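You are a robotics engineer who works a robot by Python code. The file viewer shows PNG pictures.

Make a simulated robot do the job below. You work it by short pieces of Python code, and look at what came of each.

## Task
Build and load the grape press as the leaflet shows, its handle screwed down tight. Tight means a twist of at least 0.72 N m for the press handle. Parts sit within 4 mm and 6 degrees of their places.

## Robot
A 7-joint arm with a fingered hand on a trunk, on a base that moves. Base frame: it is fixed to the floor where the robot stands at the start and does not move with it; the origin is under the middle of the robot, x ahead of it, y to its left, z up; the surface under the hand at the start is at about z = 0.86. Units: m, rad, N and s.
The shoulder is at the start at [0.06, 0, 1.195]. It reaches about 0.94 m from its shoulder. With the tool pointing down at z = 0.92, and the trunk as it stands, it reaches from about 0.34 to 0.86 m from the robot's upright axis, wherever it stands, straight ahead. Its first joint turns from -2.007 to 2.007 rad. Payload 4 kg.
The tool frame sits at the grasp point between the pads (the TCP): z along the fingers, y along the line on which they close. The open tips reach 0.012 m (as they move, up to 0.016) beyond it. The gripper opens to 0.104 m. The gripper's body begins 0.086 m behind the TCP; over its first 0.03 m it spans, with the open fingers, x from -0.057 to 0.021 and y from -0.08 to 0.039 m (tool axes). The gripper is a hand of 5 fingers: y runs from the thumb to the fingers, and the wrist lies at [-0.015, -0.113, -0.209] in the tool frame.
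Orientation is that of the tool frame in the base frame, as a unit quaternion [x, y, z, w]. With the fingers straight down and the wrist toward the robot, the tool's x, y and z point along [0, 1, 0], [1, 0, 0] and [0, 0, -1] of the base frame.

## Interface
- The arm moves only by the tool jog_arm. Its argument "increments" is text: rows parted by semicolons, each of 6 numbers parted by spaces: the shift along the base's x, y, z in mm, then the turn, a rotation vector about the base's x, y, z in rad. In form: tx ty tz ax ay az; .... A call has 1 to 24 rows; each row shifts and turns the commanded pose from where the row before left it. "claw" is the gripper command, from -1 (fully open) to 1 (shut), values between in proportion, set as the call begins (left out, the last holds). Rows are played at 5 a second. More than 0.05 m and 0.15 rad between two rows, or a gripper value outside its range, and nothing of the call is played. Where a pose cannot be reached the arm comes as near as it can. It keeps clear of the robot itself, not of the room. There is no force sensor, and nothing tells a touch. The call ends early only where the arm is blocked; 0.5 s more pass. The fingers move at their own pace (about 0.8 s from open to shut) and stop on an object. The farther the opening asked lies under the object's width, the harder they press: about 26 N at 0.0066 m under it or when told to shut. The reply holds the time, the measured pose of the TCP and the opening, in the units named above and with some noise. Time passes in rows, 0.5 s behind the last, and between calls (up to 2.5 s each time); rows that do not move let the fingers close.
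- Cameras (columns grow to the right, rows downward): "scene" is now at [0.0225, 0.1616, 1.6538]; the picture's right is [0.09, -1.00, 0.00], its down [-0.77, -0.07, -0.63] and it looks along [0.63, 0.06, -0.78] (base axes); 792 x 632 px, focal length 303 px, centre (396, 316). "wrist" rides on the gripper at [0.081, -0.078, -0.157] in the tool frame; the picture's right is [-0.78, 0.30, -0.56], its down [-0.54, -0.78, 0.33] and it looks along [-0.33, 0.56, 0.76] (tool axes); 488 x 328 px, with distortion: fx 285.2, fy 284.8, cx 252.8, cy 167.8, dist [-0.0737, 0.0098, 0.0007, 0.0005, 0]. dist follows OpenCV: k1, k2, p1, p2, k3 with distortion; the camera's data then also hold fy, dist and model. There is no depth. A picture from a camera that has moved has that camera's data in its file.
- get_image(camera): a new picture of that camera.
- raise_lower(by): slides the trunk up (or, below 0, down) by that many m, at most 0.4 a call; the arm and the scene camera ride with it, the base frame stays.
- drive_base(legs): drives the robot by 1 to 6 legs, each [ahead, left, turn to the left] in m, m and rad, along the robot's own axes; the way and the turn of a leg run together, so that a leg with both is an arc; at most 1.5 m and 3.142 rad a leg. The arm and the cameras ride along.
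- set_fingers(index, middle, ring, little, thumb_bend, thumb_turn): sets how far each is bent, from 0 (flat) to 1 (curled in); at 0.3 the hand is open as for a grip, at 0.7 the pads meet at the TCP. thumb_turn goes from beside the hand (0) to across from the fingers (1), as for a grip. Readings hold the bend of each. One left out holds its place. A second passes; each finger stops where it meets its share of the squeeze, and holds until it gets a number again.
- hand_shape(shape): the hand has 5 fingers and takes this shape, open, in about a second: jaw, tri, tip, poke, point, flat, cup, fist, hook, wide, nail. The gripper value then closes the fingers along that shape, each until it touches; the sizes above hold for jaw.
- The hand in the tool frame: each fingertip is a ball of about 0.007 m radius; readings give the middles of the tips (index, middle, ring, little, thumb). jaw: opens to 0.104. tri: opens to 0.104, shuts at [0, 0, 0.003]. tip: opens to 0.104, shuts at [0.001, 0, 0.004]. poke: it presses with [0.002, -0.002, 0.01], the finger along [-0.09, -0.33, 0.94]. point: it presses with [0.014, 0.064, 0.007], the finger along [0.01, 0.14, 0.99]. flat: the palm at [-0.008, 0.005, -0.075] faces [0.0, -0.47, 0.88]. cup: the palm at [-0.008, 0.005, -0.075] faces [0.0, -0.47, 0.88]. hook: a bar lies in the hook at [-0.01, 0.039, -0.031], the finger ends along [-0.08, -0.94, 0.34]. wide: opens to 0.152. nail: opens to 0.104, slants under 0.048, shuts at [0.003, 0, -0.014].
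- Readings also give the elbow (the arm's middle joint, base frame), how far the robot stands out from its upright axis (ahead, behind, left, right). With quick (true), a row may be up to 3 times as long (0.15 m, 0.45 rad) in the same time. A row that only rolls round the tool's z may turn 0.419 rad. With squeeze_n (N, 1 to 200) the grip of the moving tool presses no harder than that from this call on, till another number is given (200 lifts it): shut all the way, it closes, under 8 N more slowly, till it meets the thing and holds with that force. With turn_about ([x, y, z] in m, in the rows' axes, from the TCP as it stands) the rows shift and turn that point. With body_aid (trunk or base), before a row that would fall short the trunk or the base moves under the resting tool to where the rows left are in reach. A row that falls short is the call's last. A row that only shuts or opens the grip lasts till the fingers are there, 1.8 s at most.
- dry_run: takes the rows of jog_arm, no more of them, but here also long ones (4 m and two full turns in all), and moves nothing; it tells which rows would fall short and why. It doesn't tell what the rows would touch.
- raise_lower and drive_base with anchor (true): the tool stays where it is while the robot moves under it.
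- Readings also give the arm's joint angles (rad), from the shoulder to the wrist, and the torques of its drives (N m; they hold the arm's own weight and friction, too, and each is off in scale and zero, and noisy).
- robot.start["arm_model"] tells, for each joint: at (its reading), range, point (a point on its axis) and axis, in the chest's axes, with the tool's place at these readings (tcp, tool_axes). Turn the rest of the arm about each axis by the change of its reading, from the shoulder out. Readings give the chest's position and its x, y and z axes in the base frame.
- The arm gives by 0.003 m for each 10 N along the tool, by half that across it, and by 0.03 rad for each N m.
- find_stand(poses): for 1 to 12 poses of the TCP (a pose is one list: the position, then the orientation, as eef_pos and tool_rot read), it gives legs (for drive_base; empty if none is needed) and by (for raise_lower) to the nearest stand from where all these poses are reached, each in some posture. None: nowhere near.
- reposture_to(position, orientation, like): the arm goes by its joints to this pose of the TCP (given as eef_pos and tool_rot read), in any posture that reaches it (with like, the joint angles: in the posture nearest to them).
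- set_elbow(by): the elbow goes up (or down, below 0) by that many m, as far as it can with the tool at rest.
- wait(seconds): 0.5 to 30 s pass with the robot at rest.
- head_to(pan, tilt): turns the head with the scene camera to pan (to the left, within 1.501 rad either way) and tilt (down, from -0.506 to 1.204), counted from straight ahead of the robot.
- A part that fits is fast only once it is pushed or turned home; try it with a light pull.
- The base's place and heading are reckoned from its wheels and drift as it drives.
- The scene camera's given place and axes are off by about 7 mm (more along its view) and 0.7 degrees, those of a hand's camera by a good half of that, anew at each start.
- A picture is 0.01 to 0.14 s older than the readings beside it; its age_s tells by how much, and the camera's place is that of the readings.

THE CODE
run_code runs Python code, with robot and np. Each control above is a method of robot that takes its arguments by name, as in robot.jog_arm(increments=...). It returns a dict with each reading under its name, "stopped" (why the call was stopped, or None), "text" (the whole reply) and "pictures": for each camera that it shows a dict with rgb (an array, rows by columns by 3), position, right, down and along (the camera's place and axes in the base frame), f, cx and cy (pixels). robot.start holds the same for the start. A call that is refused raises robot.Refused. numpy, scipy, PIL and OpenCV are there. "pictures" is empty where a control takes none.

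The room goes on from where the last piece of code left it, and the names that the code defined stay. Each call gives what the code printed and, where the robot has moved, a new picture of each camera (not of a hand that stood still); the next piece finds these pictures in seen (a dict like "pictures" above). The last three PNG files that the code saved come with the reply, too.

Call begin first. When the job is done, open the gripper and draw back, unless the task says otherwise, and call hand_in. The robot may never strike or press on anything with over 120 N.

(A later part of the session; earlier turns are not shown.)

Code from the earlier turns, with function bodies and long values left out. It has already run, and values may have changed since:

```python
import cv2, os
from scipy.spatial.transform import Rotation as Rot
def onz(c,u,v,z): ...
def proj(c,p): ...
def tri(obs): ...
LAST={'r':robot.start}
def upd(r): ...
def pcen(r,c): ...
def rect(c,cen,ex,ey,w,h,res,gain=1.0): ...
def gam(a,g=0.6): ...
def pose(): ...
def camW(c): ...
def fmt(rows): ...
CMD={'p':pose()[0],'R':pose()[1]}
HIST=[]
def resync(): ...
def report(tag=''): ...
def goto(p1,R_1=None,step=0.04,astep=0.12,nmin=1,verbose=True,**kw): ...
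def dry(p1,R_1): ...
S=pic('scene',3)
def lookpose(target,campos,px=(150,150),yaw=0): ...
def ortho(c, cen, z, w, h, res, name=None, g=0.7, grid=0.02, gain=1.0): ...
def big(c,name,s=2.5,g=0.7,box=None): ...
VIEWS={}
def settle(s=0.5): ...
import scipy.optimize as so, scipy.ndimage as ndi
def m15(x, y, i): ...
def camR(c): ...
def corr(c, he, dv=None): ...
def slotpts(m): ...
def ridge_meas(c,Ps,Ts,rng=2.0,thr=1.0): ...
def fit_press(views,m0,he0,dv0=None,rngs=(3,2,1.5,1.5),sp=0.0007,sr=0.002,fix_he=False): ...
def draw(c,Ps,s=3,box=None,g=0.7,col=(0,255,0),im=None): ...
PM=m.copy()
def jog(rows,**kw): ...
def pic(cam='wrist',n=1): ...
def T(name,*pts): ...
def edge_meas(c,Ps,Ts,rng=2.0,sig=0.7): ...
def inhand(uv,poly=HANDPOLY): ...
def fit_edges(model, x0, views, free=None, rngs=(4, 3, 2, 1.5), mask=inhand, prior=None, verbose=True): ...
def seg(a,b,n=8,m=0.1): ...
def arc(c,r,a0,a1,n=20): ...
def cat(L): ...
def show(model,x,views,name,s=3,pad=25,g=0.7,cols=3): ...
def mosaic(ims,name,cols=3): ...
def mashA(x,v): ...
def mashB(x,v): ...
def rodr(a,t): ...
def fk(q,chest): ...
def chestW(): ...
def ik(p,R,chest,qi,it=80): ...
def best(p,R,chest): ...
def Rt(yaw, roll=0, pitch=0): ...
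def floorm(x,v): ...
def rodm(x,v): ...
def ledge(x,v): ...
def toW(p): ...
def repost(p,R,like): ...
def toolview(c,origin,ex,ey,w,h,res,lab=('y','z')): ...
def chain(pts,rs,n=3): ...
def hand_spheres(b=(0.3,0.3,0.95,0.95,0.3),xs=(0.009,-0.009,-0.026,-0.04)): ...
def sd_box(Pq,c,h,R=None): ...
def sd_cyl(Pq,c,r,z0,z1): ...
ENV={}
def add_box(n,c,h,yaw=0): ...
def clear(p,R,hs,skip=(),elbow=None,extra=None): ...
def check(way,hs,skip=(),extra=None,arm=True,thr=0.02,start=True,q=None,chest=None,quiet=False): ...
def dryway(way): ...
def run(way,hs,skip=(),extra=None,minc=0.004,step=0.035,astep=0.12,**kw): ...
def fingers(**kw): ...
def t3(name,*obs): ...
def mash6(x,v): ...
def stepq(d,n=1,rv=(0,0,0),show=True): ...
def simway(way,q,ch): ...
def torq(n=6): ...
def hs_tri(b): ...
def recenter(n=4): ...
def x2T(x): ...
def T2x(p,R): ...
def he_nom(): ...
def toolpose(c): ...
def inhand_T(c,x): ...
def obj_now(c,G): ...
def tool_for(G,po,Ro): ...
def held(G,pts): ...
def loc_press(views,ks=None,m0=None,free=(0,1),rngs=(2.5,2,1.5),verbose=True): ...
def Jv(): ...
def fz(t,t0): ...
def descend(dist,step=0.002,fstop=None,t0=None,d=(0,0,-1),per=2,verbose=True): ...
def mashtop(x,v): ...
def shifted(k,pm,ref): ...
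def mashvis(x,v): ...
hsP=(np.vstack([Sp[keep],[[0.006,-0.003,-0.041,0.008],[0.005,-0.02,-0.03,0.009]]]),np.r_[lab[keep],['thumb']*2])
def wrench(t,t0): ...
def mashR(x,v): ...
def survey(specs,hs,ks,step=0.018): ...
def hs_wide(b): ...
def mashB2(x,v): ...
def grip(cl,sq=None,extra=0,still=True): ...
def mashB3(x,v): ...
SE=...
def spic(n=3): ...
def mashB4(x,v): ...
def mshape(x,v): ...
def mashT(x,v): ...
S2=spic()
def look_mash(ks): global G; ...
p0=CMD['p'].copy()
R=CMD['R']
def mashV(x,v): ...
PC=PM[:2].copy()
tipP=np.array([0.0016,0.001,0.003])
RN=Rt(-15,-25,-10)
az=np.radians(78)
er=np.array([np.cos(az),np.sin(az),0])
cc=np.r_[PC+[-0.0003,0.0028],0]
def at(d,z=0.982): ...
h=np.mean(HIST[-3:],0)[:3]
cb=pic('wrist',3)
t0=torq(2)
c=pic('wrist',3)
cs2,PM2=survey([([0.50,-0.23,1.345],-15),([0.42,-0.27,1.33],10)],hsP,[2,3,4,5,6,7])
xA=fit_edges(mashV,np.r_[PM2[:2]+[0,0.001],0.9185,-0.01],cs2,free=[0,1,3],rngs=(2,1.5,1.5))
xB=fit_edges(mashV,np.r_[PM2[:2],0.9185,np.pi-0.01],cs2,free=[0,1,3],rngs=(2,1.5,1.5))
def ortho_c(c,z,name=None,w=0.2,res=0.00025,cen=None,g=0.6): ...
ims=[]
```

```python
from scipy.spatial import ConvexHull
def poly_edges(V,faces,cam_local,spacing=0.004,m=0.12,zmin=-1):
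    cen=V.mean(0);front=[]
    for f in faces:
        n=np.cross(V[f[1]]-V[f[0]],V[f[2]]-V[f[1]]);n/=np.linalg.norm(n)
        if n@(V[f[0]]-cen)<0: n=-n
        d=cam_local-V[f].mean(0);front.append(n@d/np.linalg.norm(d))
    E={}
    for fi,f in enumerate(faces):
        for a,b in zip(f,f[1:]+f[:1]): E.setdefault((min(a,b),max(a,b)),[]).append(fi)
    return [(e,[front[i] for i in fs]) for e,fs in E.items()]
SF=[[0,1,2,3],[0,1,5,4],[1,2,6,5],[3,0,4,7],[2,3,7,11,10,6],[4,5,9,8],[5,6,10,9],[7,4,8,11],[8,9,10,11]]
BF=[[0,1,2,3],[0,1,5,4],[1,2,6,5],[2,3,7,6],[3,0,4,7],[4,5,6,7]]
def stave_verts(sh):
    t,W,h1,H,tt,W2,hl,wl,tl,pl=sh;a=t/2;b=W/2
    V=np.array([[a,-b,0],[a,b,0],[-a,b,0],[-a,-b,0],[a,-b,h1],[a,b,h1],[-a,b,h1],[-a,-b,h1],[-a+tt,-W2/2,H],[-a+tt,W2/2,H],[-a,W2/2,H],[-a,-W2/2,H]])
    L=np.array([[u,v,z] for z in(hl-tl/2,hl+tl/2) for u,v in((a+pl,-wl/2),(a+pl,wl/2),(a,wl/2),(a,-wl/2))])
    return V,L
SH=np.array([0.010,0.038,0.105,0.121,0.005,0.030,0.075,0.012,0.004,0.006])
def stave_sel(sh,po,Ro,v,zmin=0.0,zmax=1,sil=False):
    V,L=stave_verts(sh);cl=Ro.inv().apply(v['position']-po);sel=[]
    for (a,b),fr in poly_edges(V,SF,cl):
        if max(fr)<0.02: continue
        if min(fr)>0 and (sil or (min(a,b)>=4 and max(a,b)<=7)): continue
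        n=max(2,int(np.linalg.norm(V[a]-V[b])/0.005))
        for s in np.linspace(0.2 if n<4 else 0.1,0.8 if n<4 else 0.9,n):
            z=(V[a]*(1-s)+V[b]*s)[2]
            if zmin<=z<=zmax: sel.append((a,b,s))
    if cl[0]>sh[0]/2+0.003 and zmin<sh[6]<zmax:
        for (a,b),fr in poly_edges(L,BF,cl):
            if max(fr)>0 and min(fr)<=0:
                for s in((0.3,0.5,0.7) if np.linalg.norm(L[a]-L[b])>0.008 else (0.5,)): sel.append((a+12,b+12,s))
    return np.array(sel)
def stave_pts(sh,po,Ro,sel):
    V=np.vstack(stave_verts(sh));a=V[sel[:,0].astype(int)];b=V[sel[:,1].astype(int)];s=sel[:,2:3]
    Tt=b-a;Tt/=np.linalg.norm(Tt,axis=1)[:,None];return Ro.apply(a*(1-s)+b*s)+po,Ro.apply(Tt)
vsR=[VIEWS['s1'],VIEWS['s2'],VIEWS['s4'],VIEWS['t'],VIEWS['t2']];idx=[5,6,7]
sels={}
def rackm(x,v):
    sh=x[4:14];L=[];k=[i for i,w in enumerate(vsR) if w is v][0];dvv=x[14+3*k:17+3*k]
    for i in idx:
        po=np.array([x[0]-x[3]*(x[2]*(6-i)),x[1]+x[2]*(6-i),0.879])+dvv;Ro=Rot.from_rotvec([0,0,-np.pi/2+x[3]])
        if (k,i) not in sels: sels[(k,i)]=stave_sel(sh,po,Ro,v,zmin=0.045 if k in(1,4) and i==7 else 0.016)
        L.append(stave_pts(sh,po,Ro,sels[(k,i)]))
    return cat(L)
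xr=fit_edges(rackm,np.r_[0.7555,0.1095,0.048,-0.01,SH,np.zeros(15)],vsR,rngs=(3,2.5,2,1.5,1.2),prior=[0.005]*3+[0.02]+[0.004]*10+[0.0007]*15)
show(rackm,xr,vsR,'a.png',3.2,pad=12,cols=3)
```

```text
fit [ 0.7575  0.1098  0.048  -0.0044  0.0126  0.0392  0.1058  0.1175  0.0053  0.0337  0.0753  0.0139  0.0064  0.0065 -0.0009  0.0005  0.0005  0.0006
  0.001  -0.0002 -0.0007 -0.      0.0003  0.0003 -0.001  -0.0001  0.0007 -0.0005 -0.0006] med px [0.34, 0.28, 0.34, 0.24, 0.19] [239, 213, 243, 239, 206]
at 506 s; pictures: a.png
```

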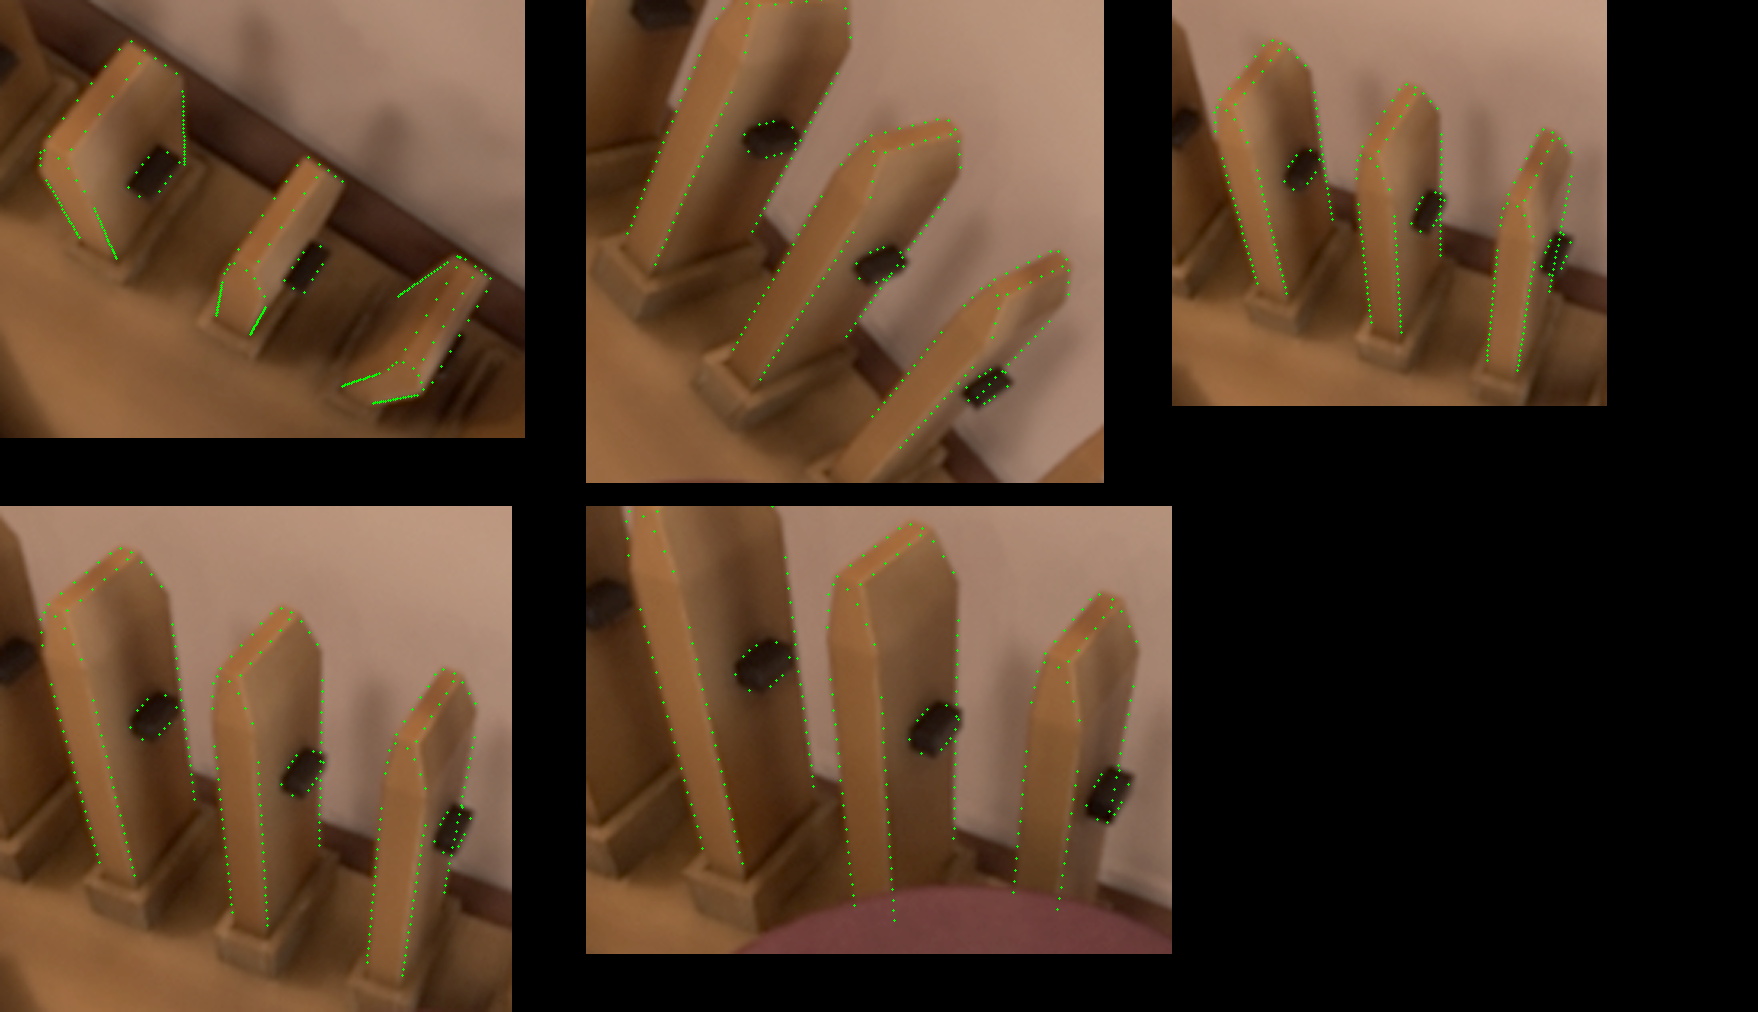

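```python
SH=xr[4:14].copy();SH[0]=0.012;SH[1]=0.0385
RX,RY6,RDY,RYAW=xr[0],xr[1],xr[2],xr[3]
def rackpose(i): return np.array([RX-RYAW*RDY*(6-i),RY6+RDY*(6-i),0.879]),Rot.from_rotvec([0,0,-np.pi/2+RYAW])
ZF=0.918
def slotpose(phi,pm=None):
    pm=PM if pm is None else pm
    th=np.radians(phi)+pm[3];return np.r_[pm[:2]+pm[4]*np.array([np.cos(th),np.sin(th)]),ZF],Rot.from_rotvec([0,0,th])
def stave_env(po,Ro):
    M=Ro.as_matrix()
    return lambda Q:np.minimum(sd_box(Q,po+[0,0,0.053],[0.006,0.0195,0.053],M),np.minimum(sd_box(Q,po+[0,0,0.111],[0.0045,0.0175,0.007],M),sd_box(Q,po+M@[0.009,0,0.0753],[0.0035,0.007,0.003],M)))
for i in range(10): ENV[f'rack{i}']=stave_env(*rackpose(i))
def hs_tip(b): return hand_spheres((b,0.93,0.95,0.96,b),xs=(0.0,-0.008,-0.025,-0.036))
def graspT(fam,roll,pitch,depth=0.026):
    # tool pose in stave frame; fam: yaw of tool y relative to lug direction
    R=Rt(fam,roll,pitch);tip=np.array([0,0,0.118-depth]);return tip-R.apply([0,0,0.0035]),R
def toolat(po,Ro,g): return po+Ro.apply(g[0]),Ro*g[1]
def hs_for(fam,opened):
    if fam in(0,180): return hs_tri(0.60 if opened else 0.66)
    return hs_tip(0.50 if opened else 0.555)
ENV0=dict(ENV)
def eval_slot(phi,placed,fam,roll,pitch):
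    global ENV
    ENV={k:v for k,v in ENV0.items() if k in('ledge','leaflet','rod','mash','mailer','pan')}
    for q_ in placed: ENV[f'st{q_}']=stave_env(*slotpose(q_))
    g=graspT(fam,roll,pitch,0.026 if fam in(0,180) else 0.021);p,R=toolat(*slotpose(phi),g);w=(9,'','')
    for dz,op in((0,True),(0.012,False),(0.028,True)):
        for k,(d,l) in clear(p+[0,0,dz],R,hs_for(fam,op)).items():
            if k=='mash': d+=0.004
            if d<w[0]: w=(d,k,str(l))
    ENV=dict(ENV0);return w,p,R
ch0=chestW()
for phi,placed in[(0,[]),(36,[0]),(-36,[0]),(72,[0,36]),(-72,[0,-36]),(36,[0,72]),(0,[36]),(0,[-36])]:
    print('slot',phi,'placed',placed)
    for fam in(0,180,90,-90):
        res=[]
        for roll in range(-40,51,10):
            for pitch in(-20,-10,0,10):
                w,p,R=eval_slot(phi,placed,fam,roll,pitch);res.append((min(w[0],0.015)-abs(pitch)*0.0002-abs(roll)*0.00004,w,roll,pitch,p,R))
        res.sort(key=lambda t:-t[0])
        for s,w,roll,pitch,p,R in res[:2]:
            if w[0]>0: print('   fam',fam,'roll',roll,'pitch',pitch,round(w[0]*1000),w[1:],best(p,R,ch0+[0,0,0.1])[0])
```

```text
slot 0 placed []
   fam 90 roll -20 pitch 0 2 ('ledge', 'little') ok margin 0.68
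   fam 90 roll -20 pitch -10 3 ('ledge', 'little') ok margin 0.50
   fam -90 roll 10 pitch 0 0 ('rod', 'palm') ok margin 1.09
   fam -90 roll 10 pitch -10 1 ('leaflet', 'camera') ok margin 1.05
slot 36 placed [0]
   fam 0 roll -40 pitch 0 12 ('mash', 'thumb') ok margin 0.68
   fam 0 roll -30 pitch 0 12 ('ledge', 'middle') ok margin 0.79
   fam 180 roll 30 pitch 0 7 ('mash', 'middle') ok margin 0.84
   fam 180 roll 40 pitch 0 6 ('mash', 'middle') ok margin 0.84
slot -36 placed [0]
   fam 0 roll 30 pitch 0 12 ('ledge', 'index') ok margin 1.04
   fam 0 roll 40 pitch 0 12 ('mash', 'thumb') ok margin 1.08
   fam 180 roll -20 pitch 0 8 ('mash', 'index') FAIL 0.115
   fam 180 roll -30 pitch 0 7 ('mash', 'index') FAIL 0.121
slot 72 placed [0, 36]
   fam 0 roll -10 pitch 10 16 ('mash', 'thumb') ok margin 0.90
   fam 0 roll -20 pitch 10 16 ('mash', 'thumb') ok margin 0.74
   fam 180 roll 10 pitch -10 13 ('mash', 'middle') ok margin 0.96
   fam 180 roll 20 pitch -20 15 ('mash', 'middle') ok margin 0.91
   fam -90 roll -40 pitch -20 1 ('st36', 'index') ok margin 0.47
slot -72 placed [0, -36]
   fam 0 roll 0 pitch 10 16 ('mash', 'thumb') ok margin 1.18
   fam 0 roll -10 pitch 10 16 ('mash', 'thumb') ok margin 1.09
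   fam 180 roll -10 pitch -10 13 ('st-36', 'ring') FAIL 0.102
   fam 180 roll -10 pitch 0 10 ('mash', 'index') ok margin 0.15
   fam 90 roll 50 pitch -20 2 ('st-36', 'index') ok margin 0.61
   fam 90 roll 40 pitch -20 1 ('st-36', 'index') ok margin 0.71
slot 36 placed [0, 72]
   fam 0 roll -30 pitch 0 12 ('ledge', 'middle') ok margin 0.79
   fam 0 roll -40 pitch 0 10 ('st72', 'thumb') ok margin 0.68
slot 0 placed [36]
slot 0 placed [-36]
at 506 s; pictures: none, as the robot has not moved
```

```python
def eval_pick(i,present,fam,roll,pitch):
    global ENV
    ENV={k:v for k,v in ENV0.items() if k in('ledge','leaflet','wall','table') or (k.startswith('rack') and int(k[4:]) in present and int(k[4:])!=i)}
    ENV['parts']=lambda Q:sd_box(Q,[0.54,0.19,0.885],[0.17,0.25,0.025])
    g=graspT(fam,roll,pitch,0.026 if fam in(0,180) else 0.021);p,R=toolat(*rackpose(i),g);w=(9,'','')
    for dz in(0,0.02,0.04):
        for k,(d,l) in clear(p+[0,0,dz],R,hs_tri(0.57) if fam in(0,180) else hs_tip(0.48)).items():
            if d<w[0]: w=(d,k,str(l))
    ENV=dict(ENV0);return w,p,R
for placed in([],[36,72],[-36,-72]):
  for fam in(0,180,90,-90):
    res=[]
    for roll in range(-90,91,10):
        for pitch in(-40,-30,-20,-10,0,10,20):
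            w,p,R=eval_slot(0,placed,fam,roll,pitch);res.append((min(w[0],0.015)-abs(pitch)*0.0002-abs(roll)*0.00004,w,roll,pitch,p,R))
    res.sort(key=lambda t:-t[0])
    for s,w,roll,pitch,p,R in res[:5]:
        if w[0]>0.002:
            pk=[]
            for i in(9,0):
                w2,p2,R2=eval_pick(i,range(10),fam,roll,pitch);pk.append((i,round(w2[0]*1000),w2[1],best(p2,R2,ch0)[0]))
            print(placed,'fam',fam,'roll',roll,'pitch',pitch,round(w[0]*1000),w[1:],best(p,R,ch0+[0,0,0.1])[0],pk)
```

```text
[] fam 0 roll 90 pitch 0 12 ('mash', 'thumb') ok margin 0.50 [(9, -6, 'parts', 'ok margin 0.67'), (0, -5, 'rack1', 'FAIL 0.083')]
[] fam 0 roll 90 pitch 10 12 ('mash', 'thumb') ok margin 0.24 [(9, -6, 'parts', 'ok margin 0.65'), (0, -10, 'rack1', 'ok margin 0.53')]
[] fam 0 roll 80 pitch -10 11 ('mash', 'ring') ok margin 0.73 [(9, -3, 'rack8', 'ok margin 1.02'), (0, 1, 'rack1', 'FAIL 0.261')]
[] fam 0 roll 90 pitch 20 12 ('mash', 'thumb') FAIL 0.129 [(9, -6, 'parts', 'ok margin 0.81'), (0, -13, 'rack1', 'ok margin 0.82')]
[] fam 0 roll 90 pitch -10 9 ('mash', 'ring') ok margin 0.68 [(9, -6, 'parts', 'ok margin 0.75'), (0, 1, 'rack1', 'FAIL 0.264')]
[] fam 180 roll 0 pitch 20 5 ('rod', 'palm') ok margin 0.44 [(9, -11, 'rack8', 'FAIL 0.238'), (0, 4, 'wall', 'FAIL 0.504')]
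[] fam 180 roll -10 pitch 20 3 ('mash', 'index') ok margin 0.32 [(9, -11, 'rack8', 'ok margin 0.26'), (0, 13, 'rack1', 'FAIL 0.482')]
[] fam 180 roll 10 pitch 20 3 ('mash', 'middle') ok margin 0.54 [(9, -35, 'wall', 'FAIL 0.303'), (0, -37, 'wall', 'FAIL 0.526')]
[] fam 180 roll -20 pitch 20 2 ('mash', 'index') ok margin 0.19 [(9, -13, 'rack8', 'ok margin 0.72'), (0, 13, 'rack1', 'FAIL 0.289')]
[] fam 180 roll 20 pitch 20 2 ('mash', 'middle') ok margin 0.53 [(9, -74, 'wall', 'FAIL 0.356'), (0, -76, 'wall', 'FAIL 0.548')]
[] fam 90 roll -30 pitch -30 12 ('rod', 'index') ok margin 0.20 [(9, 18, 'rack8', 'ok margin 1.08'), (0, 28, 'rack1', 'ok margin 0.56')]
[] fam 90 roll -30 pitch -40 11 ('ledge', 'little') FAIL 0.039 [(9, 17, 'rack8', 'ok margin 0.99'), (0, 25, 'rack1', 'ok margin 0.79')]
[] fam 90 roll -20 pitch 0 2 ('ledge', 'little') ok margin 0.68 [(9, 13, 'wall', 'ok margin 1.05'), (0, 11, 'wall', 'FAIL 0.345')]
[] fam 90 roll -40 pitch -40 11 ('rod', 'index') ok margin 0.01 [(9, 9, 'rack8', 'ok margin 0.99'), (0, 22, 'rack1', 'ok margin 0.72')]
[] fam 90 roll -20 pitch -10 3 ('ledge', 'little') ok margin 0.50 [(9, 20, 'wall', 'ok margin 1.22'), (0, 18, 'wall', 'FAIL 0.187')]
[] fam -90 roll 10 pitch 20 5 ('rod', 'palm') ok margin 1.07 [(9, -13, 'wall', 'FAIL 0.199'), (0, -15, 'wall', 'FAIL 0.507')]
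[] fam -90 roll 40 pitch -40 7 ('rod', 'little') ok margin 0.91 [(9, -202, 'wall', 'FAIL 0.572'), (0, -204, 'wall', 'FAIL 0.712')]
[36, 72] fam 0 roll 90 pitch 0 12 ('mash', 'thumb') ok margin 0.50 [(9, -6, 'parts', 'ok margin 0.67'), (0, -5, 'rack1', 'FAIL 0.083')]
[36, 72] fam 0 roll 90 pitch 10 12 ('mash', 'thumb') ok margin 0.24 [(9, -6, 'parts', 'ok margin 0.65'), (0, -10, 'rack1', 'ok margin 0.53')]
[36, 72] fam 0 roll 80 pitch -10 11 ('mash', 'ring') ok margin 0.73 [(9, -3, 'rack8', 'ok margin 1.02'), (0, 1, 'rack1', 'FAIL 0.261')]
[36, 72] fam 0 roll 90 pitch 20 12 ('mash', 'thumb') FAIL 0.129 [(9, -6, 'parts', 'ok margin 0.81'), (0, -13, 'rack1', 'ok margin 0.82')]
[36, 72] fam 0 roll 90 pitch -10 9 ('mash', 'ring') ok margin 0.68 [(9, -6, 'parts', 'ok margin 0.75'), (0, 1, 'rack1', 'FAIL 0.264')]
[36, 72] fam 180 roll 0 pitch 20 4 ('st36', 'ring') ok margin 0.44 [(9, -11, 'rack8', 'FAIL 0.238'), (0, 4, 'wall', 'FAIL 0.504')]
[36, 72] fam 180 roll -10 pitch 20 3 ('mash', 'index') ok margin 0.32 [(9, -11, 'rack8', 'ok margin 0.26'), (0, 13, 'rack1', 'FAIL 0.482')]
[36, 72] fam 180 roll -20 pitch 20 2 ('mash', 'index') ok margin 0.19 [(9, -13, 'rack8', 'ok margin 0.72'), (0, 13, 'rack1', 'FAIL 0.289')]
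[-36, -72] fam 0 roll -70 pitch -20 10 ('mash', 'thumb') ok margin 0.61 [(9, -126, 'wall', 'FAIL 0.430'), (0, -128, 'wall', 'FAIL 0.699')]
[-36, -72] fam 0 roll -70 pitch -30 9 ('mash', 'thumb') ok margin 0.58 [(9, -95, 'wall', 'FAIL 0.394'), (0, -96, 'wall', 'FAIL 0.667')]
[-36, -72] fam 0 roll -80 pitch -20 7 ('mash', 'thumb') ok margin 0.62 [(9, -136, 'wall', 'FAIL 0.441'), (0, -138, 'wall', 'FAIL 0.696')]
[-36, -72] fam 0 roll -80 pitch -10 5 ('ledge', 'ring') ok margin 0.69 [(9, -164, 'wall', 'FAIL 0.475'), (0, -166, 'wall', 'FAIL 0.744')]
[-36, -72] fam 0 roll -70 pitch -10 4 ('ledge', 'ring') ok margin 0.68 [(9, -153, 'wall', 'FAIL 0.464'), (0, -155, 'wall', 'FAIL 0.741')]
[-36, -72] fam 180 roll 0 pitch 20 5 ('rod', 'palm') ok margin 0.44 [(9, -11, 'rack8', 'FAIL 0.238'), (0, 4, 'wall', 'FAIL 0.504')]
[-36, -72] fam 180 roll -10 pitch 20 3 ('mash', 'index') ok margin 0.32 [(9, -11, 'rack8', 'ok margin 0.26'), (0, 13, 'rack1', 'FAIL 0.482')]
[-36, -72] fam 180 roll 10 pitch 20 3 ('mash', 'middle') ok margin 0.54 [(9, -35, 'wall', 'FAIL 0.303'), (0, -37, 'wall', 'FAIL 0.526')]
[-36, -72] fam 180 roll -20 pitch 20 2 ('mash', 'index') ok margin 0.19 [(9, -13, 'rack8', 'ok margin 0.72'), (0, 13, 'rack1', 'FAIL 0.289')]
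[-36, -72] fam 180 roll 20 pitch 20 2 ('mash', 'middle') ok margin 0.53 [(9, -74, 'wall', 'FAIL 0.356'), (0, -76, 'wall', 'FAIL 0.548')]
at 506 s; pictures: none, as the robot has not moved
```

```python
import functools
@functools.lru_cache(None)
def pick_ok(i,present,fam,roll,pitch):
    w2,p2,R2=eval_pick(i,present,fam,roll,pitch);return w2,p2,R2
def search(phi,placed,present,cands,top=3):
    print('slot',phi,'placed',placed)
    for fam in(0,180,90):
        res=[]
        for roll in range(-60,91,10):
            for pitch in(-20,-10,0,10,20):
                ok=[(pick_ok(i,tuple(present),fam,roll,pitch),i) for i in cands];ok=[o for o in ok if o[0][0][0]>-0.004]
                if not ok: continue
                w,p,R=eval_slot(phi,placed,fam,roll,pitch);res.append((min(w[0],0.012)-abs(pitch)*0.0003-abs(roll)*0.00002,w,roll,pitch,p,R,ok))
        res.sort(key=lambda t:-t[0])
        for s,w,roll,pitch,p,R,ok in res[:top]:
            if w[0]>0.001: print('   fam',fam,'roll',roll,'pitch',pitch,round(w[0]*1000),w[1:],best(p,R,ch0+[0,0,0.1])[0],[(i,round(o[0][0]*1000),o[0][1],best(o[1],o[2],ch0)[0]) for o,i in ok])
search(36,[],range(10),[9],4)
search(36,[72],range(9),[8],4)
search(72,[],range(10),[9])
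search(72,[36],range(9),[8])
search(0,[36,72],range(8),[7])
search(-36,[0,36,72],range(7),[6])
search(-72,[-36,0,36,72],range(6),[5])
```

```text
slot 36 placed []
   fam 0 roll 80 pitch -10 5 ('ledge', 'palm') ok margin 0.11 [(9, -3, 'rack8', 'ok margin 1.02')]
   fam 90 roll -10 pitch 0 16 ('ledge', 'little') ok margin 0.18 [(9, 13, 'wall', 'ok margin 1.05')]
   fam 90 roll -20 pitch 0 16 ('rod', 'palm') ok margin 0.27 [(9, 13, 'wall', 'ok margin 1.05')]
   fam 90 roll 0 pitch 10 12 ('ledge', 'palm') ok margin 0.31 [(9, 7, 'wall', 'ok margin 0.78')]
   fam 90 roll -10 pitch 10 21 ('mash', 'index') ok margin 0.41 [(9, 7, 'wall', 'ok margin 0.79')]
slot 36 placed [72]
   fam 0 roll 80 pitch -10 5 ('ledge', 'palm') ok margin 0.11 [(8, -3, 'rack7', 'ok margin 1.02')]
slot 72 placed []
   fam 0 roll 20 pitch -10 2 ('ledge', 'palm') ok margin 0.43 [(9, -3, 'rack8', 'ok margin 0.83')]
   fam 90 roll -10 pitch 0 12 ('leaflet', 'wrist') FAIL 0.002 [(9, 13, 'wall', 'ok margin 1.05')]
   fam 90 roll -20 pitch 0 16 ('rod', 'palm') FAIL 0.008 [(9, 13, 'wall', 'ok margin 1.05')]
   fam 90 roll 0 pitch 10 20 ('mash', 'index') ok margin 0.21 [(9, 7, 'wall', 'ok margin 0.78')]
slot 72 placed [36]
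slot 0 placed [36, 72]
   fam 0 roll 80 pitch -10 11 ('mash', 'ring') ok margin 0.73 [(7, -3, 'rack6', 'ok margin 0.98')]
   fam 0 roll 80 pitch 0 7 ('ledge', 'palm') ok margin 0.56 [(7, 4, 'rack6', 'ok margin 1.03')]
   fam 0 roll 80 pitch 10 6 ('ledge', 'palm') ok margin 0.32 [(7, 8, 'rack6', 'ok margin 0.95')]
slot -36 placed [0, 36, 72]
   fam 0 roll 30 pitch 0 12 ('ledge', 'index') ok margin 1.04 [(6, 2, 'rack5', 'ok margin 0.88')]
   fam 0 roll 40 pitch 0 12 ('mash', 'thumb') ok margin 1.08 [(6, 2, 'rack5', 'ok margin 0.98')]
   fam 0 roll 50 pitch 0 12 ('mash', 'thumb') ok margin 1.05 [(6, 3, 'rack5', 'ok margin 0.94')]
slot -72 placed [-36, 0, 36, 72]
   fam 0 roll 20 pitch 0 12 ('mash', 'thumb') ok margin 0.87 [(5, 3, 'rack4', 'ok margin 0.46')]
   fam 0 roll 30 pitch 0 12 ('mash', 'thumb') ok margin 0.80 [(5, 2, 'rack4', 'ok margin 0.75')]
   fam 0 roll 40 pitch 0 12 ('mash', 'thumb') ok margin 0.68 [(5, 2, 'rack4', 'ok margin 0.90')]
   fam 180 roll -10 pitch -10 13 ('st-36', 'ring') FAIL 0.102 [(5, 0, 'rack4', 'ok margin 0.34')]
   fam 180 roll -20 pitch -10 12 ('mash', 'index') FAIL 0.011 [(5, 0, 'rack4', 'ok margin 0.69')]
   fam 180 roll -30 pitch -10 10 ('mash', 'index') ok margin 0.09 [(5, 0, 'rack4', 'ok margin 0.92')]
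   fam 90 roll 80 pitch -20 4 ('st-36', 'index') ok margin 0.38 [(5, 27, 'rack4', 'ok margin 0.95')]
   fam 90 roll 90 pitch -20 4 ('st-36', 'index') ok margin 0.33 [(5, -1, 'parts', 'ok margin 0.78')]
   fam 90 roll 70 pitch -20 4 ('st-36', 'index') ok margin 0.44 [(5, 27, 'rack4', 'ok margin 1.09')]
at 506 s; pictures: none, as the robot has not moved
```

```python
search(72,[36],[0,1,2,3,4,6,7,8,9],[6],5)
far=[-72,-36,0,36,72]
search(108,far,[0,1,2,3,4],[0,4])
search(144,far+[108],[1,2,3,4],[1])
search(180,far+[108,144],[2,3,4],[2])
search(216,far+[108,144,180],[3,4],[3])
search(252,far+[108,144,180,216],[4],[4])
```

```text
slot 72 placed [36]
   fam 180 roll 0 pitch 0 6 ('leaflet', 'camera') ok margin 1.01 [(6, 3, 'rack7', 'FAIL 0.237')]
   fam 180 roll 0 pitch 10 8 ('mash', 'index') ok margin 1.02 [(6, 6, 'wall', 'FAIL 0.253')]
   fam 180 roll 0 pitch 20 5 ('rod', 'palm') ok margin 0.98 [(6, 6, 'wall', 'FAIL 0.264')]
slot 108 placed [-72, -36, 0, 36, 72]
   fam 0 roll 20 pitch 20 6 ('st72', 'ring') ok margin 0.48 [(4, 13, 'rack3', 'ok margin 0.61')]
   fam 0 roll 30 pitch 20 5 ('st72', 'ring') ok margin 0.32 [(4, 13, 'rack3', 'ok margin 0.89')]
   fam 180 roll 0 pitch 0 12 ('mash', 'index') ok margin 0.66 [(0, 3, 'rack1', 'FAIL 0.477')]
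   fam 180 roll -10 pitch 0 10 ('mash', 'index') ok margin 0.77 [(0, 3, 'rack1', 'FAIL 0.308')]
   fam 180 roll 0 pitch -10 13 ('st72', 'index') ok margin 0.59 [(0, -3, 'rack1', 'FAIL 0.453'), (4, 0, 'rack3', 'FAIL 0.207')]
   fam 90 roll 80 pitch 20 5 ('st72', 'thumb') ok margin 0.67 [(4, 2, 'wall', 'ok margin 0.61')]
   fam 90 roll 90 pitch 20 5 ('st72', 'thumb') ok margin 0.72 [(4, 1, 'parts', 'ok margin 0.57')]
   fam 90 roll 70 pitch 20 5 ('st72', 'thumb') ok margin 0.65 [(4, 2, 'wall', 'ok margin 0.62')]
slot 144 placed [-72, -36, 0, 36, 72, 108]
   fam 180 roll 0 pitch 0 12 ('mash', 'index') ok margin 0.48 [(1, 3, 'rack2', 'FAIL 0.427')]
   fam 180 roll -10 pitch 0 10 ('mash', 'index') ok margin 0.50 [(1, 3, 'rack2', 'FAIL 0.222')]
   fam 180 roll 0 pitch -10 13 ('st108', 'index') ok margin 0.36 [(1, -3, 'rack2', 'FAIL 0.356')]
slot 180 placed [-72, -36, 0, 36, 72, 108, 144]
   fam 180 roll 0 pitch 0 12 ('mash', 'index') ok margin 0.66 [(2, 3, 'rack3', 'FAIL 0.380')]
   fam 180 roll -10 pitch 0 10 ('mash', 'index') ok margin 0.57 [(2, 3, 'rack3', 'FAIL 0.119')]
   fam 180 roll 0 pitch -10 13 ('st144', 'index') ok margin 0.58 [(2, -3, 'rack3', 'FAIL 0.290')]
slot 216 placed [-72, -36, 0, 36, 72, 108, 144, 180]
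   fam 180 roll 0 pitch 0 12 ('mash', 'index') ok margin 0.87 [(3, 3, 'rack4', 'FAIL 0.328')]
   fam 180 roll -10 pitch 0 10 ('mash', 'index') ok margin 0.78 [(3, 3, 'rack4', 'FAIL 0.040')]
   fam 180 roll 0 pitch -10 13 ('st180', 'index') ok margin 0.81 [(3, -3, 'rack4', 'FAIL 0.240')]
slot 252 placed [-72, -36, 0, 36, 72, 108, 144, 180, 216]
   fam 0 roll 20 pitch 20 6 ('st216', 'ring') ok margin 0.89 [(4, 29, 'wall', 'ok margin 0.61')]
   fam 0 roll 30 pitch 20 5 ('st216', 'ring') ok margin 0.76 [(4, 53, 'wall', 'ok margin 0.89')]
   fam 0 roll 40 pitch 20 5 ('st216', 'thumb') ok margin 0.65 [(4, 53, 'wall', 'ok margin 1.05')]
   fam 180 roll -10 pitch 0 10 ('mash', 'index') ok margin 0.66 [(4, 30, 'wall', 'ok margin 0.22')]
   fam 180 roll -10 pitch -10 13 ('st216', 'index') ok margin 0.57 [(4, 31, 'wall', 'ok margin 0.30')]
   fam 180 roll -20 pitch -10 12 ('mash', 'index') ok margin 0.56 [(4, 42, 'wall', 'ok margin 0.67')]
at 506 s; pictures: none, as the robot has not moved
```

```python
print('bracket end',tri([(VIEWS['b1'],*m15(631,80,0)),(VIEWS['t2'],926/2,(919-656)/2),(cb if False else VIEWS['s3'],935/3,893/3)][:2]))
print('switch',tri([(corr(S,SE),290,173),(S2,273,110)]))
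PLAN=[(36,5,90,-15,0),(0,9,0,85,0),(-36,8,0,35,0),(-72,7,0,30,0),(72,6,180,0,-10),(252,0,180,-30,0),(216,1,180,-30,0),(180,2,180,-30,0),(144,3,180,-25,0),(108,4,180,-10,0)]
placed=[];present=list(range(10))
for phi,i,fam,roll,pitch in PLAN:
    w,p,R=eval_slot(phi,placed,fam,roll,pitch);w2,p2,R2=eval_pick(i,present,fam,roll,pitch)
    print(phi,i,'slot',round(w[0]*1000),w[1:],'pick',round(w2[0]*1000),w2[1:])
    for dx in(0,0.04):
        print('     dx',dx,'place',[best(p+[0,0,0.03],R,ch0+[dx,0,dz])[0] for dz in(0,0.1,0.2)],'pick',[best(p2+[0,0,0.02],R2,ch0+[dx,0,dz])[0] for dz in(0,0.1)])
    placed.append(phi);present.remove(i)
```

```text
bracket end (array([ 0.8027, -0.177 ,  0.984 ]), [array([-0.6,  1.6]), array([-0.4, -2.4])])
switch (array([0.8225, 0.4287, 1.1926]), [array([ 0.5, -0.1]), array([-0.5,  0.1])])
36 5 slot 20 ('ledge', 'little') pick 12 ('wall', 'index')
     dx 0 place ['FAIL 0.018', 'ok margin 0.18', 'ok margin 0.33'] pick ['ok margin 0.82', 'ok margin 0.94']
     dx 0.04 place ['ok margin 0.06', 'ok margin 0.25', 'ok margin 0.39'] pick ['ok margin 1.04', 'ok margin 1.15']
0 9 slot 12 ('mash', 'thumb') pick 4 ('rack8', 'thumb')
     dx 0 place ['ok margin 0.52', 'ok margin 0.53', 'ok margin 0.50'] pick ['ok margin 0.83', 'ok margin 0.70']
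     dx 0.04 place ['ok margin 0.51', 'ok margin 0.53', 'ok margin 0.52'] pick ['ok margin 0.76', 'ok margin 0.64']
-36 8 slot 12 ('mash', 'thumb') pick 2 ('rack7', 'thumb')
     dx 0 place ['ok margin 0.88', 'ok margin 1.01', 'ok margin 1.07'] pick ['ok margin 1.12', 'ok margin 1.14']
     dx 0.04 place ['ok margin 0.82', 'ok margin 0.96', 'ok margin 0.97'] pick ['ok margin 1.09', 'ok margin 1.07']
-72 7 slot 12 ('mash', 'thumb') pick 2 ('rack6', 'thumb')
     dx 0 place ['ok margin 0.77', 'ok margin 0.81', 'ok margin 0.79'] pick ['ok margin 0.95', 'ok margin 1.03']
     dx 0.04 place ['ok margin 0.68', 'ok margin 0.71', 'ok margin 0.69'] pick ['ok margin 1.07', 'ok margin 1.07']
72 6 slot -4 ('leaflet', 'camera') pick 6 ('wall', 'wrist')
     dx 0 place ['ok margin 0.73', 'ok margin 0.93', 'ok margin 1.08'] pick ['FAIL 0.240', 'FAIL 0.131']
     dx 0.04 place ['ok margin 0.79', 'ok margin 0.95', 'ok margin 0.93'] pick ['ok margin 0.37', 'ok margin 0.52']
252 0 slot 7 ('mash', 'index') pick 2 ('rack1', 'thumb')
     dx 0 place ['ok margin 0.49', 'ok margin 0.41', 'ok margin 0.66'] pick ['ok margin 0.42', 'ok margin 0.57']
     dx 0.04 place ['ok margin 0.47', 'ok margin 0.34', 'ok margin 0.64'] pick ['ok margin 0.75', 'ok margin 0.85']
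216 1 slot 7 ('mash', 'index') pick 2 ('rack2', 'thumb')
     dx 0 place ['ok margin 0.52', 'ok margin 0.32', 'ok margin 0.19'] pick ['ok margin 0.62', 'ok margin 0.73']
     dx 0.04 place ['ok margin 0.47', 'ok margin 0.37', 'ok margin 0.05'] pick ['ok margin 0.89', 'ok margin 0.98']
180 2 slot 7 ('mash', 'index') pick 2 ('rack3', 'thumb')
     dx 0 place ['ok margin 0.28', 'ok margin 0.43', 'ok margin 0.39'] pick ['ok margin 0.75', 'ok margin 0.85']
     dx 0.04 place ['ok margin 0.18', 'ok margin 0.34', 'ok margin 0.30'] pick ['ok margin 0.99', 'ok margin 1.07']
144 3 slot 8 ('mash', 'index') pick 2 ('rack4', 'thumb')
     dx 0 place ['ok margin 0.69', 'ok margin 0.55', 'ok margin 0.51'] pick ['ok margin 0.71', 'ok margin 0.82']
     dx 0.04 place ['ok margin 0.58', 'ok margin 0.44', 'ok margin 0.39'] pick ['ok margin 0.96', 'ok margin 1.05']
108 4 slot 10 ('mash', 'index') pick 30 ('wall', 'palm')
     dx 0 place ['ok margin 0.92', 'ok margin 0.79', 'ok margin 0.74'] pick ['ok margin 0.08', 'ok margin 0.41']
     dx 0.04 place ['ok margin 0.80', 'ok margin 0.66', 'ok margin 0.61'] pick ['ok margin 0.64', 'ok margin 0.77']
at 506 s; pictures: none, as the robot has not moved
```

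```python
mosaic([big(VIEWS['b2'],None,5,0.7,(380,80,480,180)),big(VIEWS['s4'],None,5,0.7,(388,70,488,170)),big(VIEWS['t2'],None,5,0.7,(388,60,488,160)),big(VIEWS['b1'],None,5,0.7,(388,0,488,100))],'a.png',2)
def sweep(va,vb,cen,w,h,xs):
    out=[]
    for x in xs:
        A,B_=[rect(v,np.array([x,cen[0],cen[1]]),np.array([0,-1.,0]),np.array([0,0,-1.]),w,h,0.001).astype(np.float32).mean(2) for v in(va,vb)]
        A,B_=[ndi.gaussian_filter(np.log(k+5),1.5)-ndi.gaussian_filter(np.log(k+5),10) for k in(A,B_)]
        out.append(np.corrcoef(A.ravel(),B_.ravel())[0,1])
    return np.array(out)
xs=np.arange(0.78,0.87,0.005)
for a,b in(('s1','s2'),('s1','b2'),('s1','s4')):
    o=sweep(VIEWS[a],VIEWS[b],(0.12,1.03),0.14,0.06,xs);print(a,b,xs[o.argmax()],o.round(2))
mosaic([gam(rect(VIEWS[k],np.array([0.815,0.1,1.0]),np.array([0,-1.,0]),np.array([0,0,-1.]),0.3,0.2,0.0005),1.0) for k in('s1','s2','s4','b2')],'b.png',2)
```

```text
s1 s2 0.8650000000000001 [-0.01 -0.01 -0.02 -0.01 -0.01 -0.01 -0.01 -0.02 -0.04 -0.08 -0.13 -0.18 -0.22 -0.19 -0.04  0.32  0.76  0.84]
numpy/lib/_function_base_impl.py:3065: RuntimeWarning: invalid value encountered in divide
  c /= stddev[:, None]
numpy/lib/_function_base_impl.py:3066: RuntimeWarning: invalid value encountered in divide
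  c /= stddev[None, :]
s1 b2 0.8650000000000001 [ 0.   -0.02 -0.03 -0.02 -0.01 -0.01 -0.01 -0.   -0.   -0.   -0.   -0.   -0.   -0.   -0.   -0.   -0.     nan]
s1 s4 0.8350000000000001 [ 0.07  0.06  0.08  0.09  0.06  0.01 -0.05 -0.06 -0.02  0.04  0.11  0.16  0.13  0.03 -0.01  0.    0.06  0.09]
at 506 s; pictures: a.png, b.png
```

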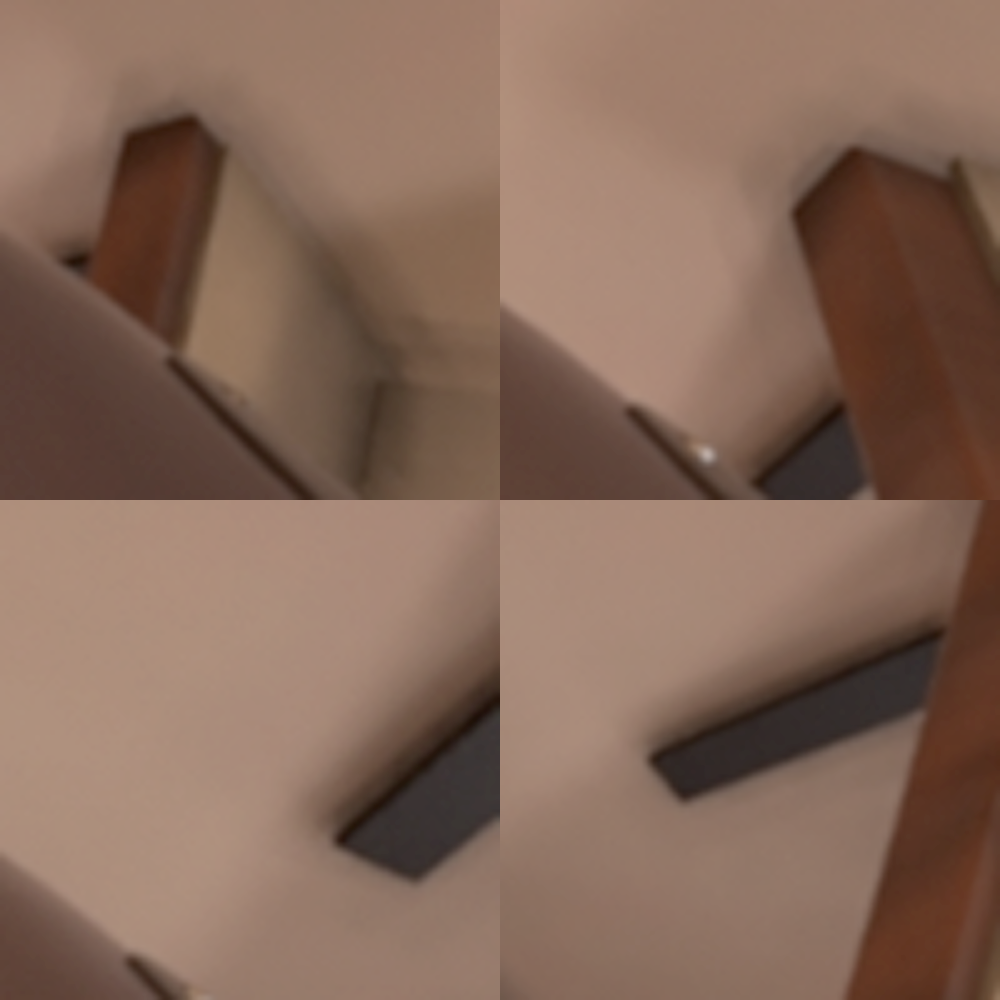

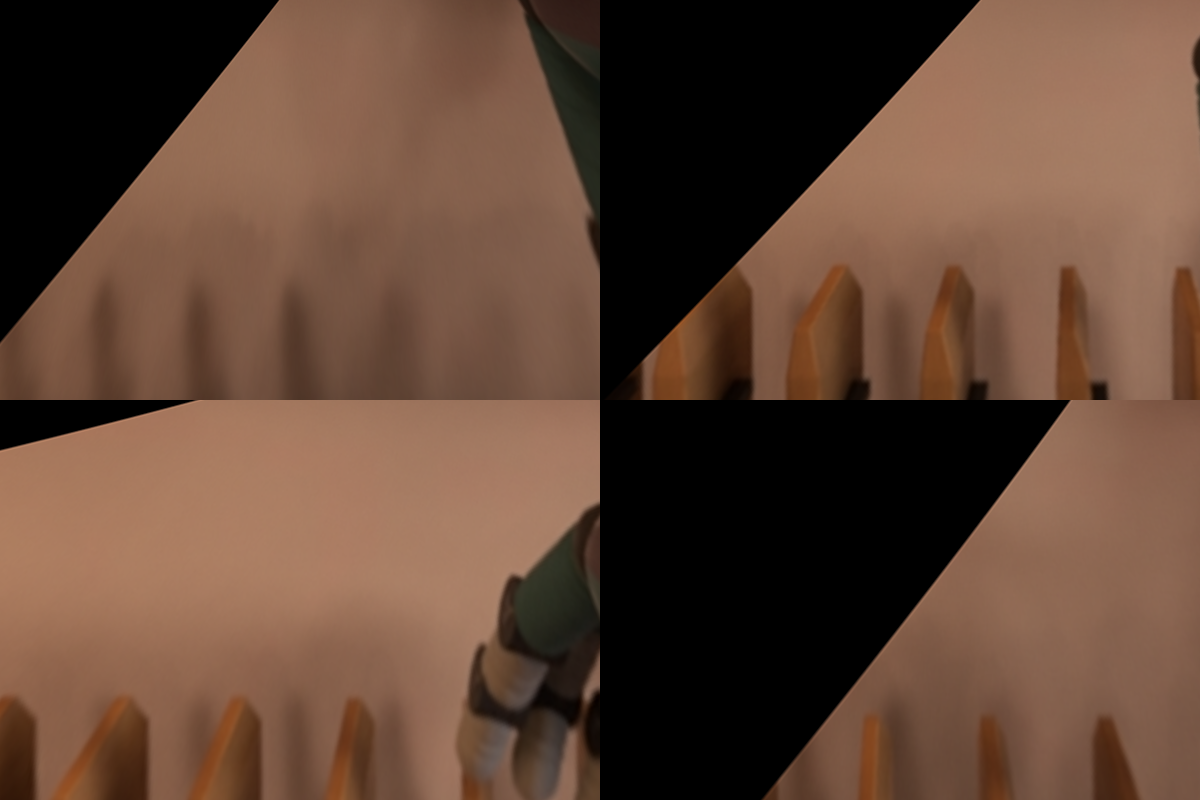

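```python
def z5(x,y,ox,oy): return ((x+0.5)/5-0.5+ox,(y+0.5)/5-0.5+oy)
print('ledge back top',tri([(VIEWS['b2'],*z5(192,115,380,80)),(VIEWS['s4'],*z5(357,147,388,70))]))
print('ledge back bottom',tri([(VIEWS['b2'],*z5(124,135,380,80)),(VIEWS['s4'],*z5(293,214,388,70))]))
print('bracket tip',tri([(VIEWS['t2'],*z5(334,338,388,60)),(VIEWS['b1'],*z5(149,259,388,0))]))
print('bracket tip2',tri([(VIEWS['t2'],*z5(417,382,388,60)),(VIEWS['b1'],*z5(184,301,388,0))]))
S2=spic(3);big(S2,'a.png',6,0.7,(480,135,560,215));print(((proj(S2,[[0.81,-0.135,1.103],[0.83,-0.135,1.103],[0.85,-0.135,1.103]])-[480,135]+0.5)*6).round(0))
```

```text
ledge back top (array([ 0.8184, -0.1392,  1.1008]), [array([ 0.5, -0.1]), array([-0.5,  0.4])])
ledge back bottom (array([ 0.8161, -0.1378,  1.0856]), [array([ 0.1, -0. ]), array([-0.1,  0.1])])
bracket tip (array([ 0.8139, -0.1777,  0.9763]), [array([-0.1, -0.2]), array([-0. ,  0.2])])
bracket tip2 (array([ 0.8094, -0.1938,  0.9784]), [array([-0.2, -1.2]), array([-0.3,  0.8])])
[[152. 110.]
 [142.  87.]
 [132.  64.]]
at 506 s; pictures: a.png
```

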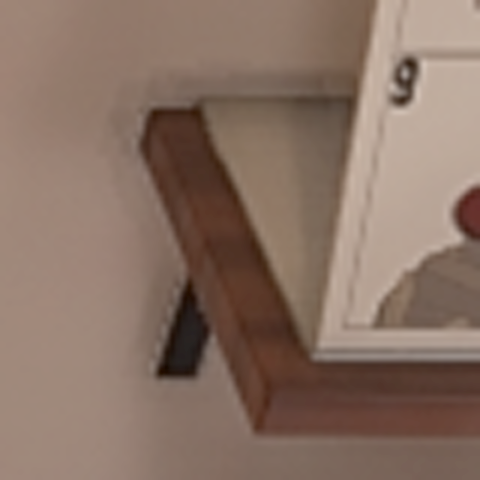

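```python
ENV0['wall']=ENV['wall']=lambda Q:0.816+0.008*(Q[:,1]+0.14)-Q[:,0]
ENV0['ledge']=ENV['ledge']=lambda Q:sd_box(Q,[0.608+0.12,-0.365,1.094],[0.12,0.23,0.010])
lb=tri([(S2,480+313/6,135+358/6),(VIEWS['p4'],*m15(460,564,2))]);print(onz(S2,480+313/6,135+358/6,1.103),onz(S2,480+313/6,135+358/6,1.108))
def graspT(fam,roll,pitch,depth=0.026,skew=0,lat=0):
    R=Rt(fam+skew,roll,pitch);tip=np.array([0,lat,0.118-depth]);return tip-R.apply([0,0,0.0035]),R
def ev_slot(phi,placed,fam,g):
    global ENV
    ENV={k:v for k,v in ENV0.items() if k in('ledge','leaflet','rod','mash','mailer','pan')}
    for q_ in placed: ENV[f'st{q_}']=stave_env(*slotpose(q_))
    p,R=toolat(*slotpose(phi),g);w=(9,'','')
    for dz in(0,0.012,0.028):
        for k,(d,l) in clear(p+[0,0,dz],R,hs_for(fam,True)).items():
            if k=='mash': d+=0.004
            if d<w[0]: w=(d,k,str(l))
    ENV=dict(ENV0);return w,p,R
def ev_pick(i,present,fam,g):
    global ENV
    ENV={k:v for k,v in ENV0.items() if k in('ledge','leaflet','wall','table') or (k.startswith('rack') and int(k[4:]) in present and int(k[4:])!=i)}
    ENV['parts']=lambda Q:sd_box(Q,[0.54,0.19,0.885],[0.17,0.25,0.025])
    p,R=toolat(*rackpose(i),g);w=(9,'','')
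    for dz in(0,0.02,0.04):
        for k,(d,l) in clear(p+[0,0,dz],R,hs_tri(0.595) if fam in(0,180) else hs_tip(0.50)).items():
            if d<w[0]: w=(d,k,str(l))
    ENV=dict(ENV0);return w,p,R
def search2(phi,placed,i,present,fams,rolls,pitches,skews,depth,top=5):
    print('slot',phi,placed,'stave',i)
    for fam in fams:
        res=[]
        for roll in rolls:
            for pitch in pitches:
                for sk in skews:
                    g=graspT(fam,roll,pitch,depth,sk);w2,p2,R2=ev_pick(i,present,fam,g)
                    if w2[0]<0: continue
                    w,p,R=ev_slot(phi,placed,fam,g);res.append((min(w[0],w2[0]+0.002,0.010)-np.hypot(pitch,sk)*0.0003,w,w2,roll,pitch,sk,p,R,p2,R2))
        res.sort(key=lambda t:-t[0])
        for s,w,w2,roll,pitch,sk,p,R,p2,R2 in res[:top]:
            print('   fam',fam,'roll',roll,'pitch',pitch,'skew',sk,'slot',round(w[0]*1000),w[1:],best(p,R,ch0+[0,0,0.1])[0],'pick',round(w2[0]*1000),w2[1:],best(p2,R2,ch0+[0,0,0.1])[0])
search2(72,[36],6,[0,1,2,3,4,6],[0],range(10,41,5),(-15,-10,-5,0,5,10),(-20,-10,0,10,20),0.02)
search2(72,[36],6,[0,1,2,3,4,6],[180],range(-30,1,5),(-15,-10,-5,0,5,10),(-20,-10,0,10,20),0.02)
search2(36,[],5,range(10),[90],range(-30,11,5),(-20,-15,-10,-5,0),(0,),0.021,3)
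search2(36,[],9,range(10),[0],range(10,91,5),(-20,-15,-10,-5,0),(-20,-10,0,10),0.02)
```

```text
[ 0.6281 -0.1561  1.103 ] [ 0.6203 -0.1522  1.108 ]
slot 72 [36] stave 6
   fam 0 roll 10 pitch 0 skew 20 slot 11 ('st36', 'ring') ok margin 0.39 pick 11 ('wall', 'camera') ok margin 0.78
   fam 0 roll 10 pitch 5 skew 20 slot 13 ('st36', 'ring') ok margin 0.44 pick 7 ('wall', 'camera') ok margin 0.78
   fam 0 roll 10 pitch -5 skew 20 slot 8 ('st36', 'ring') ok margin 0.35 pick 15 ('wall', 'camera') ok margin 0.78
   fam 0 roll 15 pitch 5 skew 10 slot 5 ('ledge', 'palm') ok margin 0.43 pick 9 ('wall', 'camera') ok margin 0.80
   fam 0 roll 15 pitch 0 skew 10 slot 5 ('st36', 'ring') ok margin 0.41 pick 10 ('wall', 'camera') ok margin 0.77
slot 72 [36] stave 6
   fam 180 roll -15 pitch -15 skew 10 slot 10 ('st36', 'index') ok margin 0.89 pick 10 ('wall', 'wrist') ok margin 0.18
   fam 180 roll -5 pitch 10 skew 0 slot 7 ('leaflet', 'camera') ok margin 0.90 pick 10 ('wall', 'palm') ok margin 0.21
   fam 180 roll -20 pitch -15 skew 10 slot 9 ('st36', 'index') ok margin 0.81 pick 25 ('wall', 'wrist') ok margin 0.43
   fam 180 roll -25 pitch -15 skew 10 slot 8 ('st36', 'index') ok margin 0.73 pick 28 ('leaflet', 'wrist') ok margin 0.58
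   fam 180 roll -5 pitch 10 skew -10 slot 5 ('leaflet', 'camera') ok margin 0.80 pick 3 ('wall', 'palm') ok margin 0.42
slot 36 [] stave 5
   fam 90 roll -25 pitch -10 skew 0 slot 10 ('rod', 'palm') ok margin 0.06 pick 9 ('wall', 'index') ok margin 1.09
   fam 90 roll -20 pitch -10 skew 0 slot 10 ('ledge', 'wrist') ok margin 0.02 pick 9 ('wall', 'index') ok margin 1.12
   fam 90 roll -25 pitch -5 skew 0 slot 10 ('rod', 'palm') ok margin 0.18 pick 5 ('wall', 'index') ok margin 0.99
slot 36 [] stave 9
   fam 0 roll 85 pitch -5 skew 0 slot 1 ('ledge', 'wrist') FAIL 0.060 pick 3 ('rack8', 'thumb') ok margin 0.73
   fam 0 roll 85 pitch -15 skew 10 slot 3 ('ledge', 'wrist') FAIL 0.062 pick 3 ('rack8', 'thumb') ok margin 0.72
   fam 0 roll 80 pitch -5 skew 0 slot -9 ('ledge', 'wrist') FAIL 0.052 pick 3 ('rack8', 'thumb') ok margin 0.85
   fam 0 roll 85 pitch 0 skew 0 slot -12 ('ledge', 'wrist') FAIL 0.102 pick 6 ('rack8', 'thumb') ok margin 0.69
   fam 0 roll 80 pitch -15 skew 10 slot -7 ('ledge', 'wrist') FAIL 0.052 pick 3 ('rack8', 'thumb') ok margin 0.84
at 506 s; pictures: none, as the robot has not moved
```

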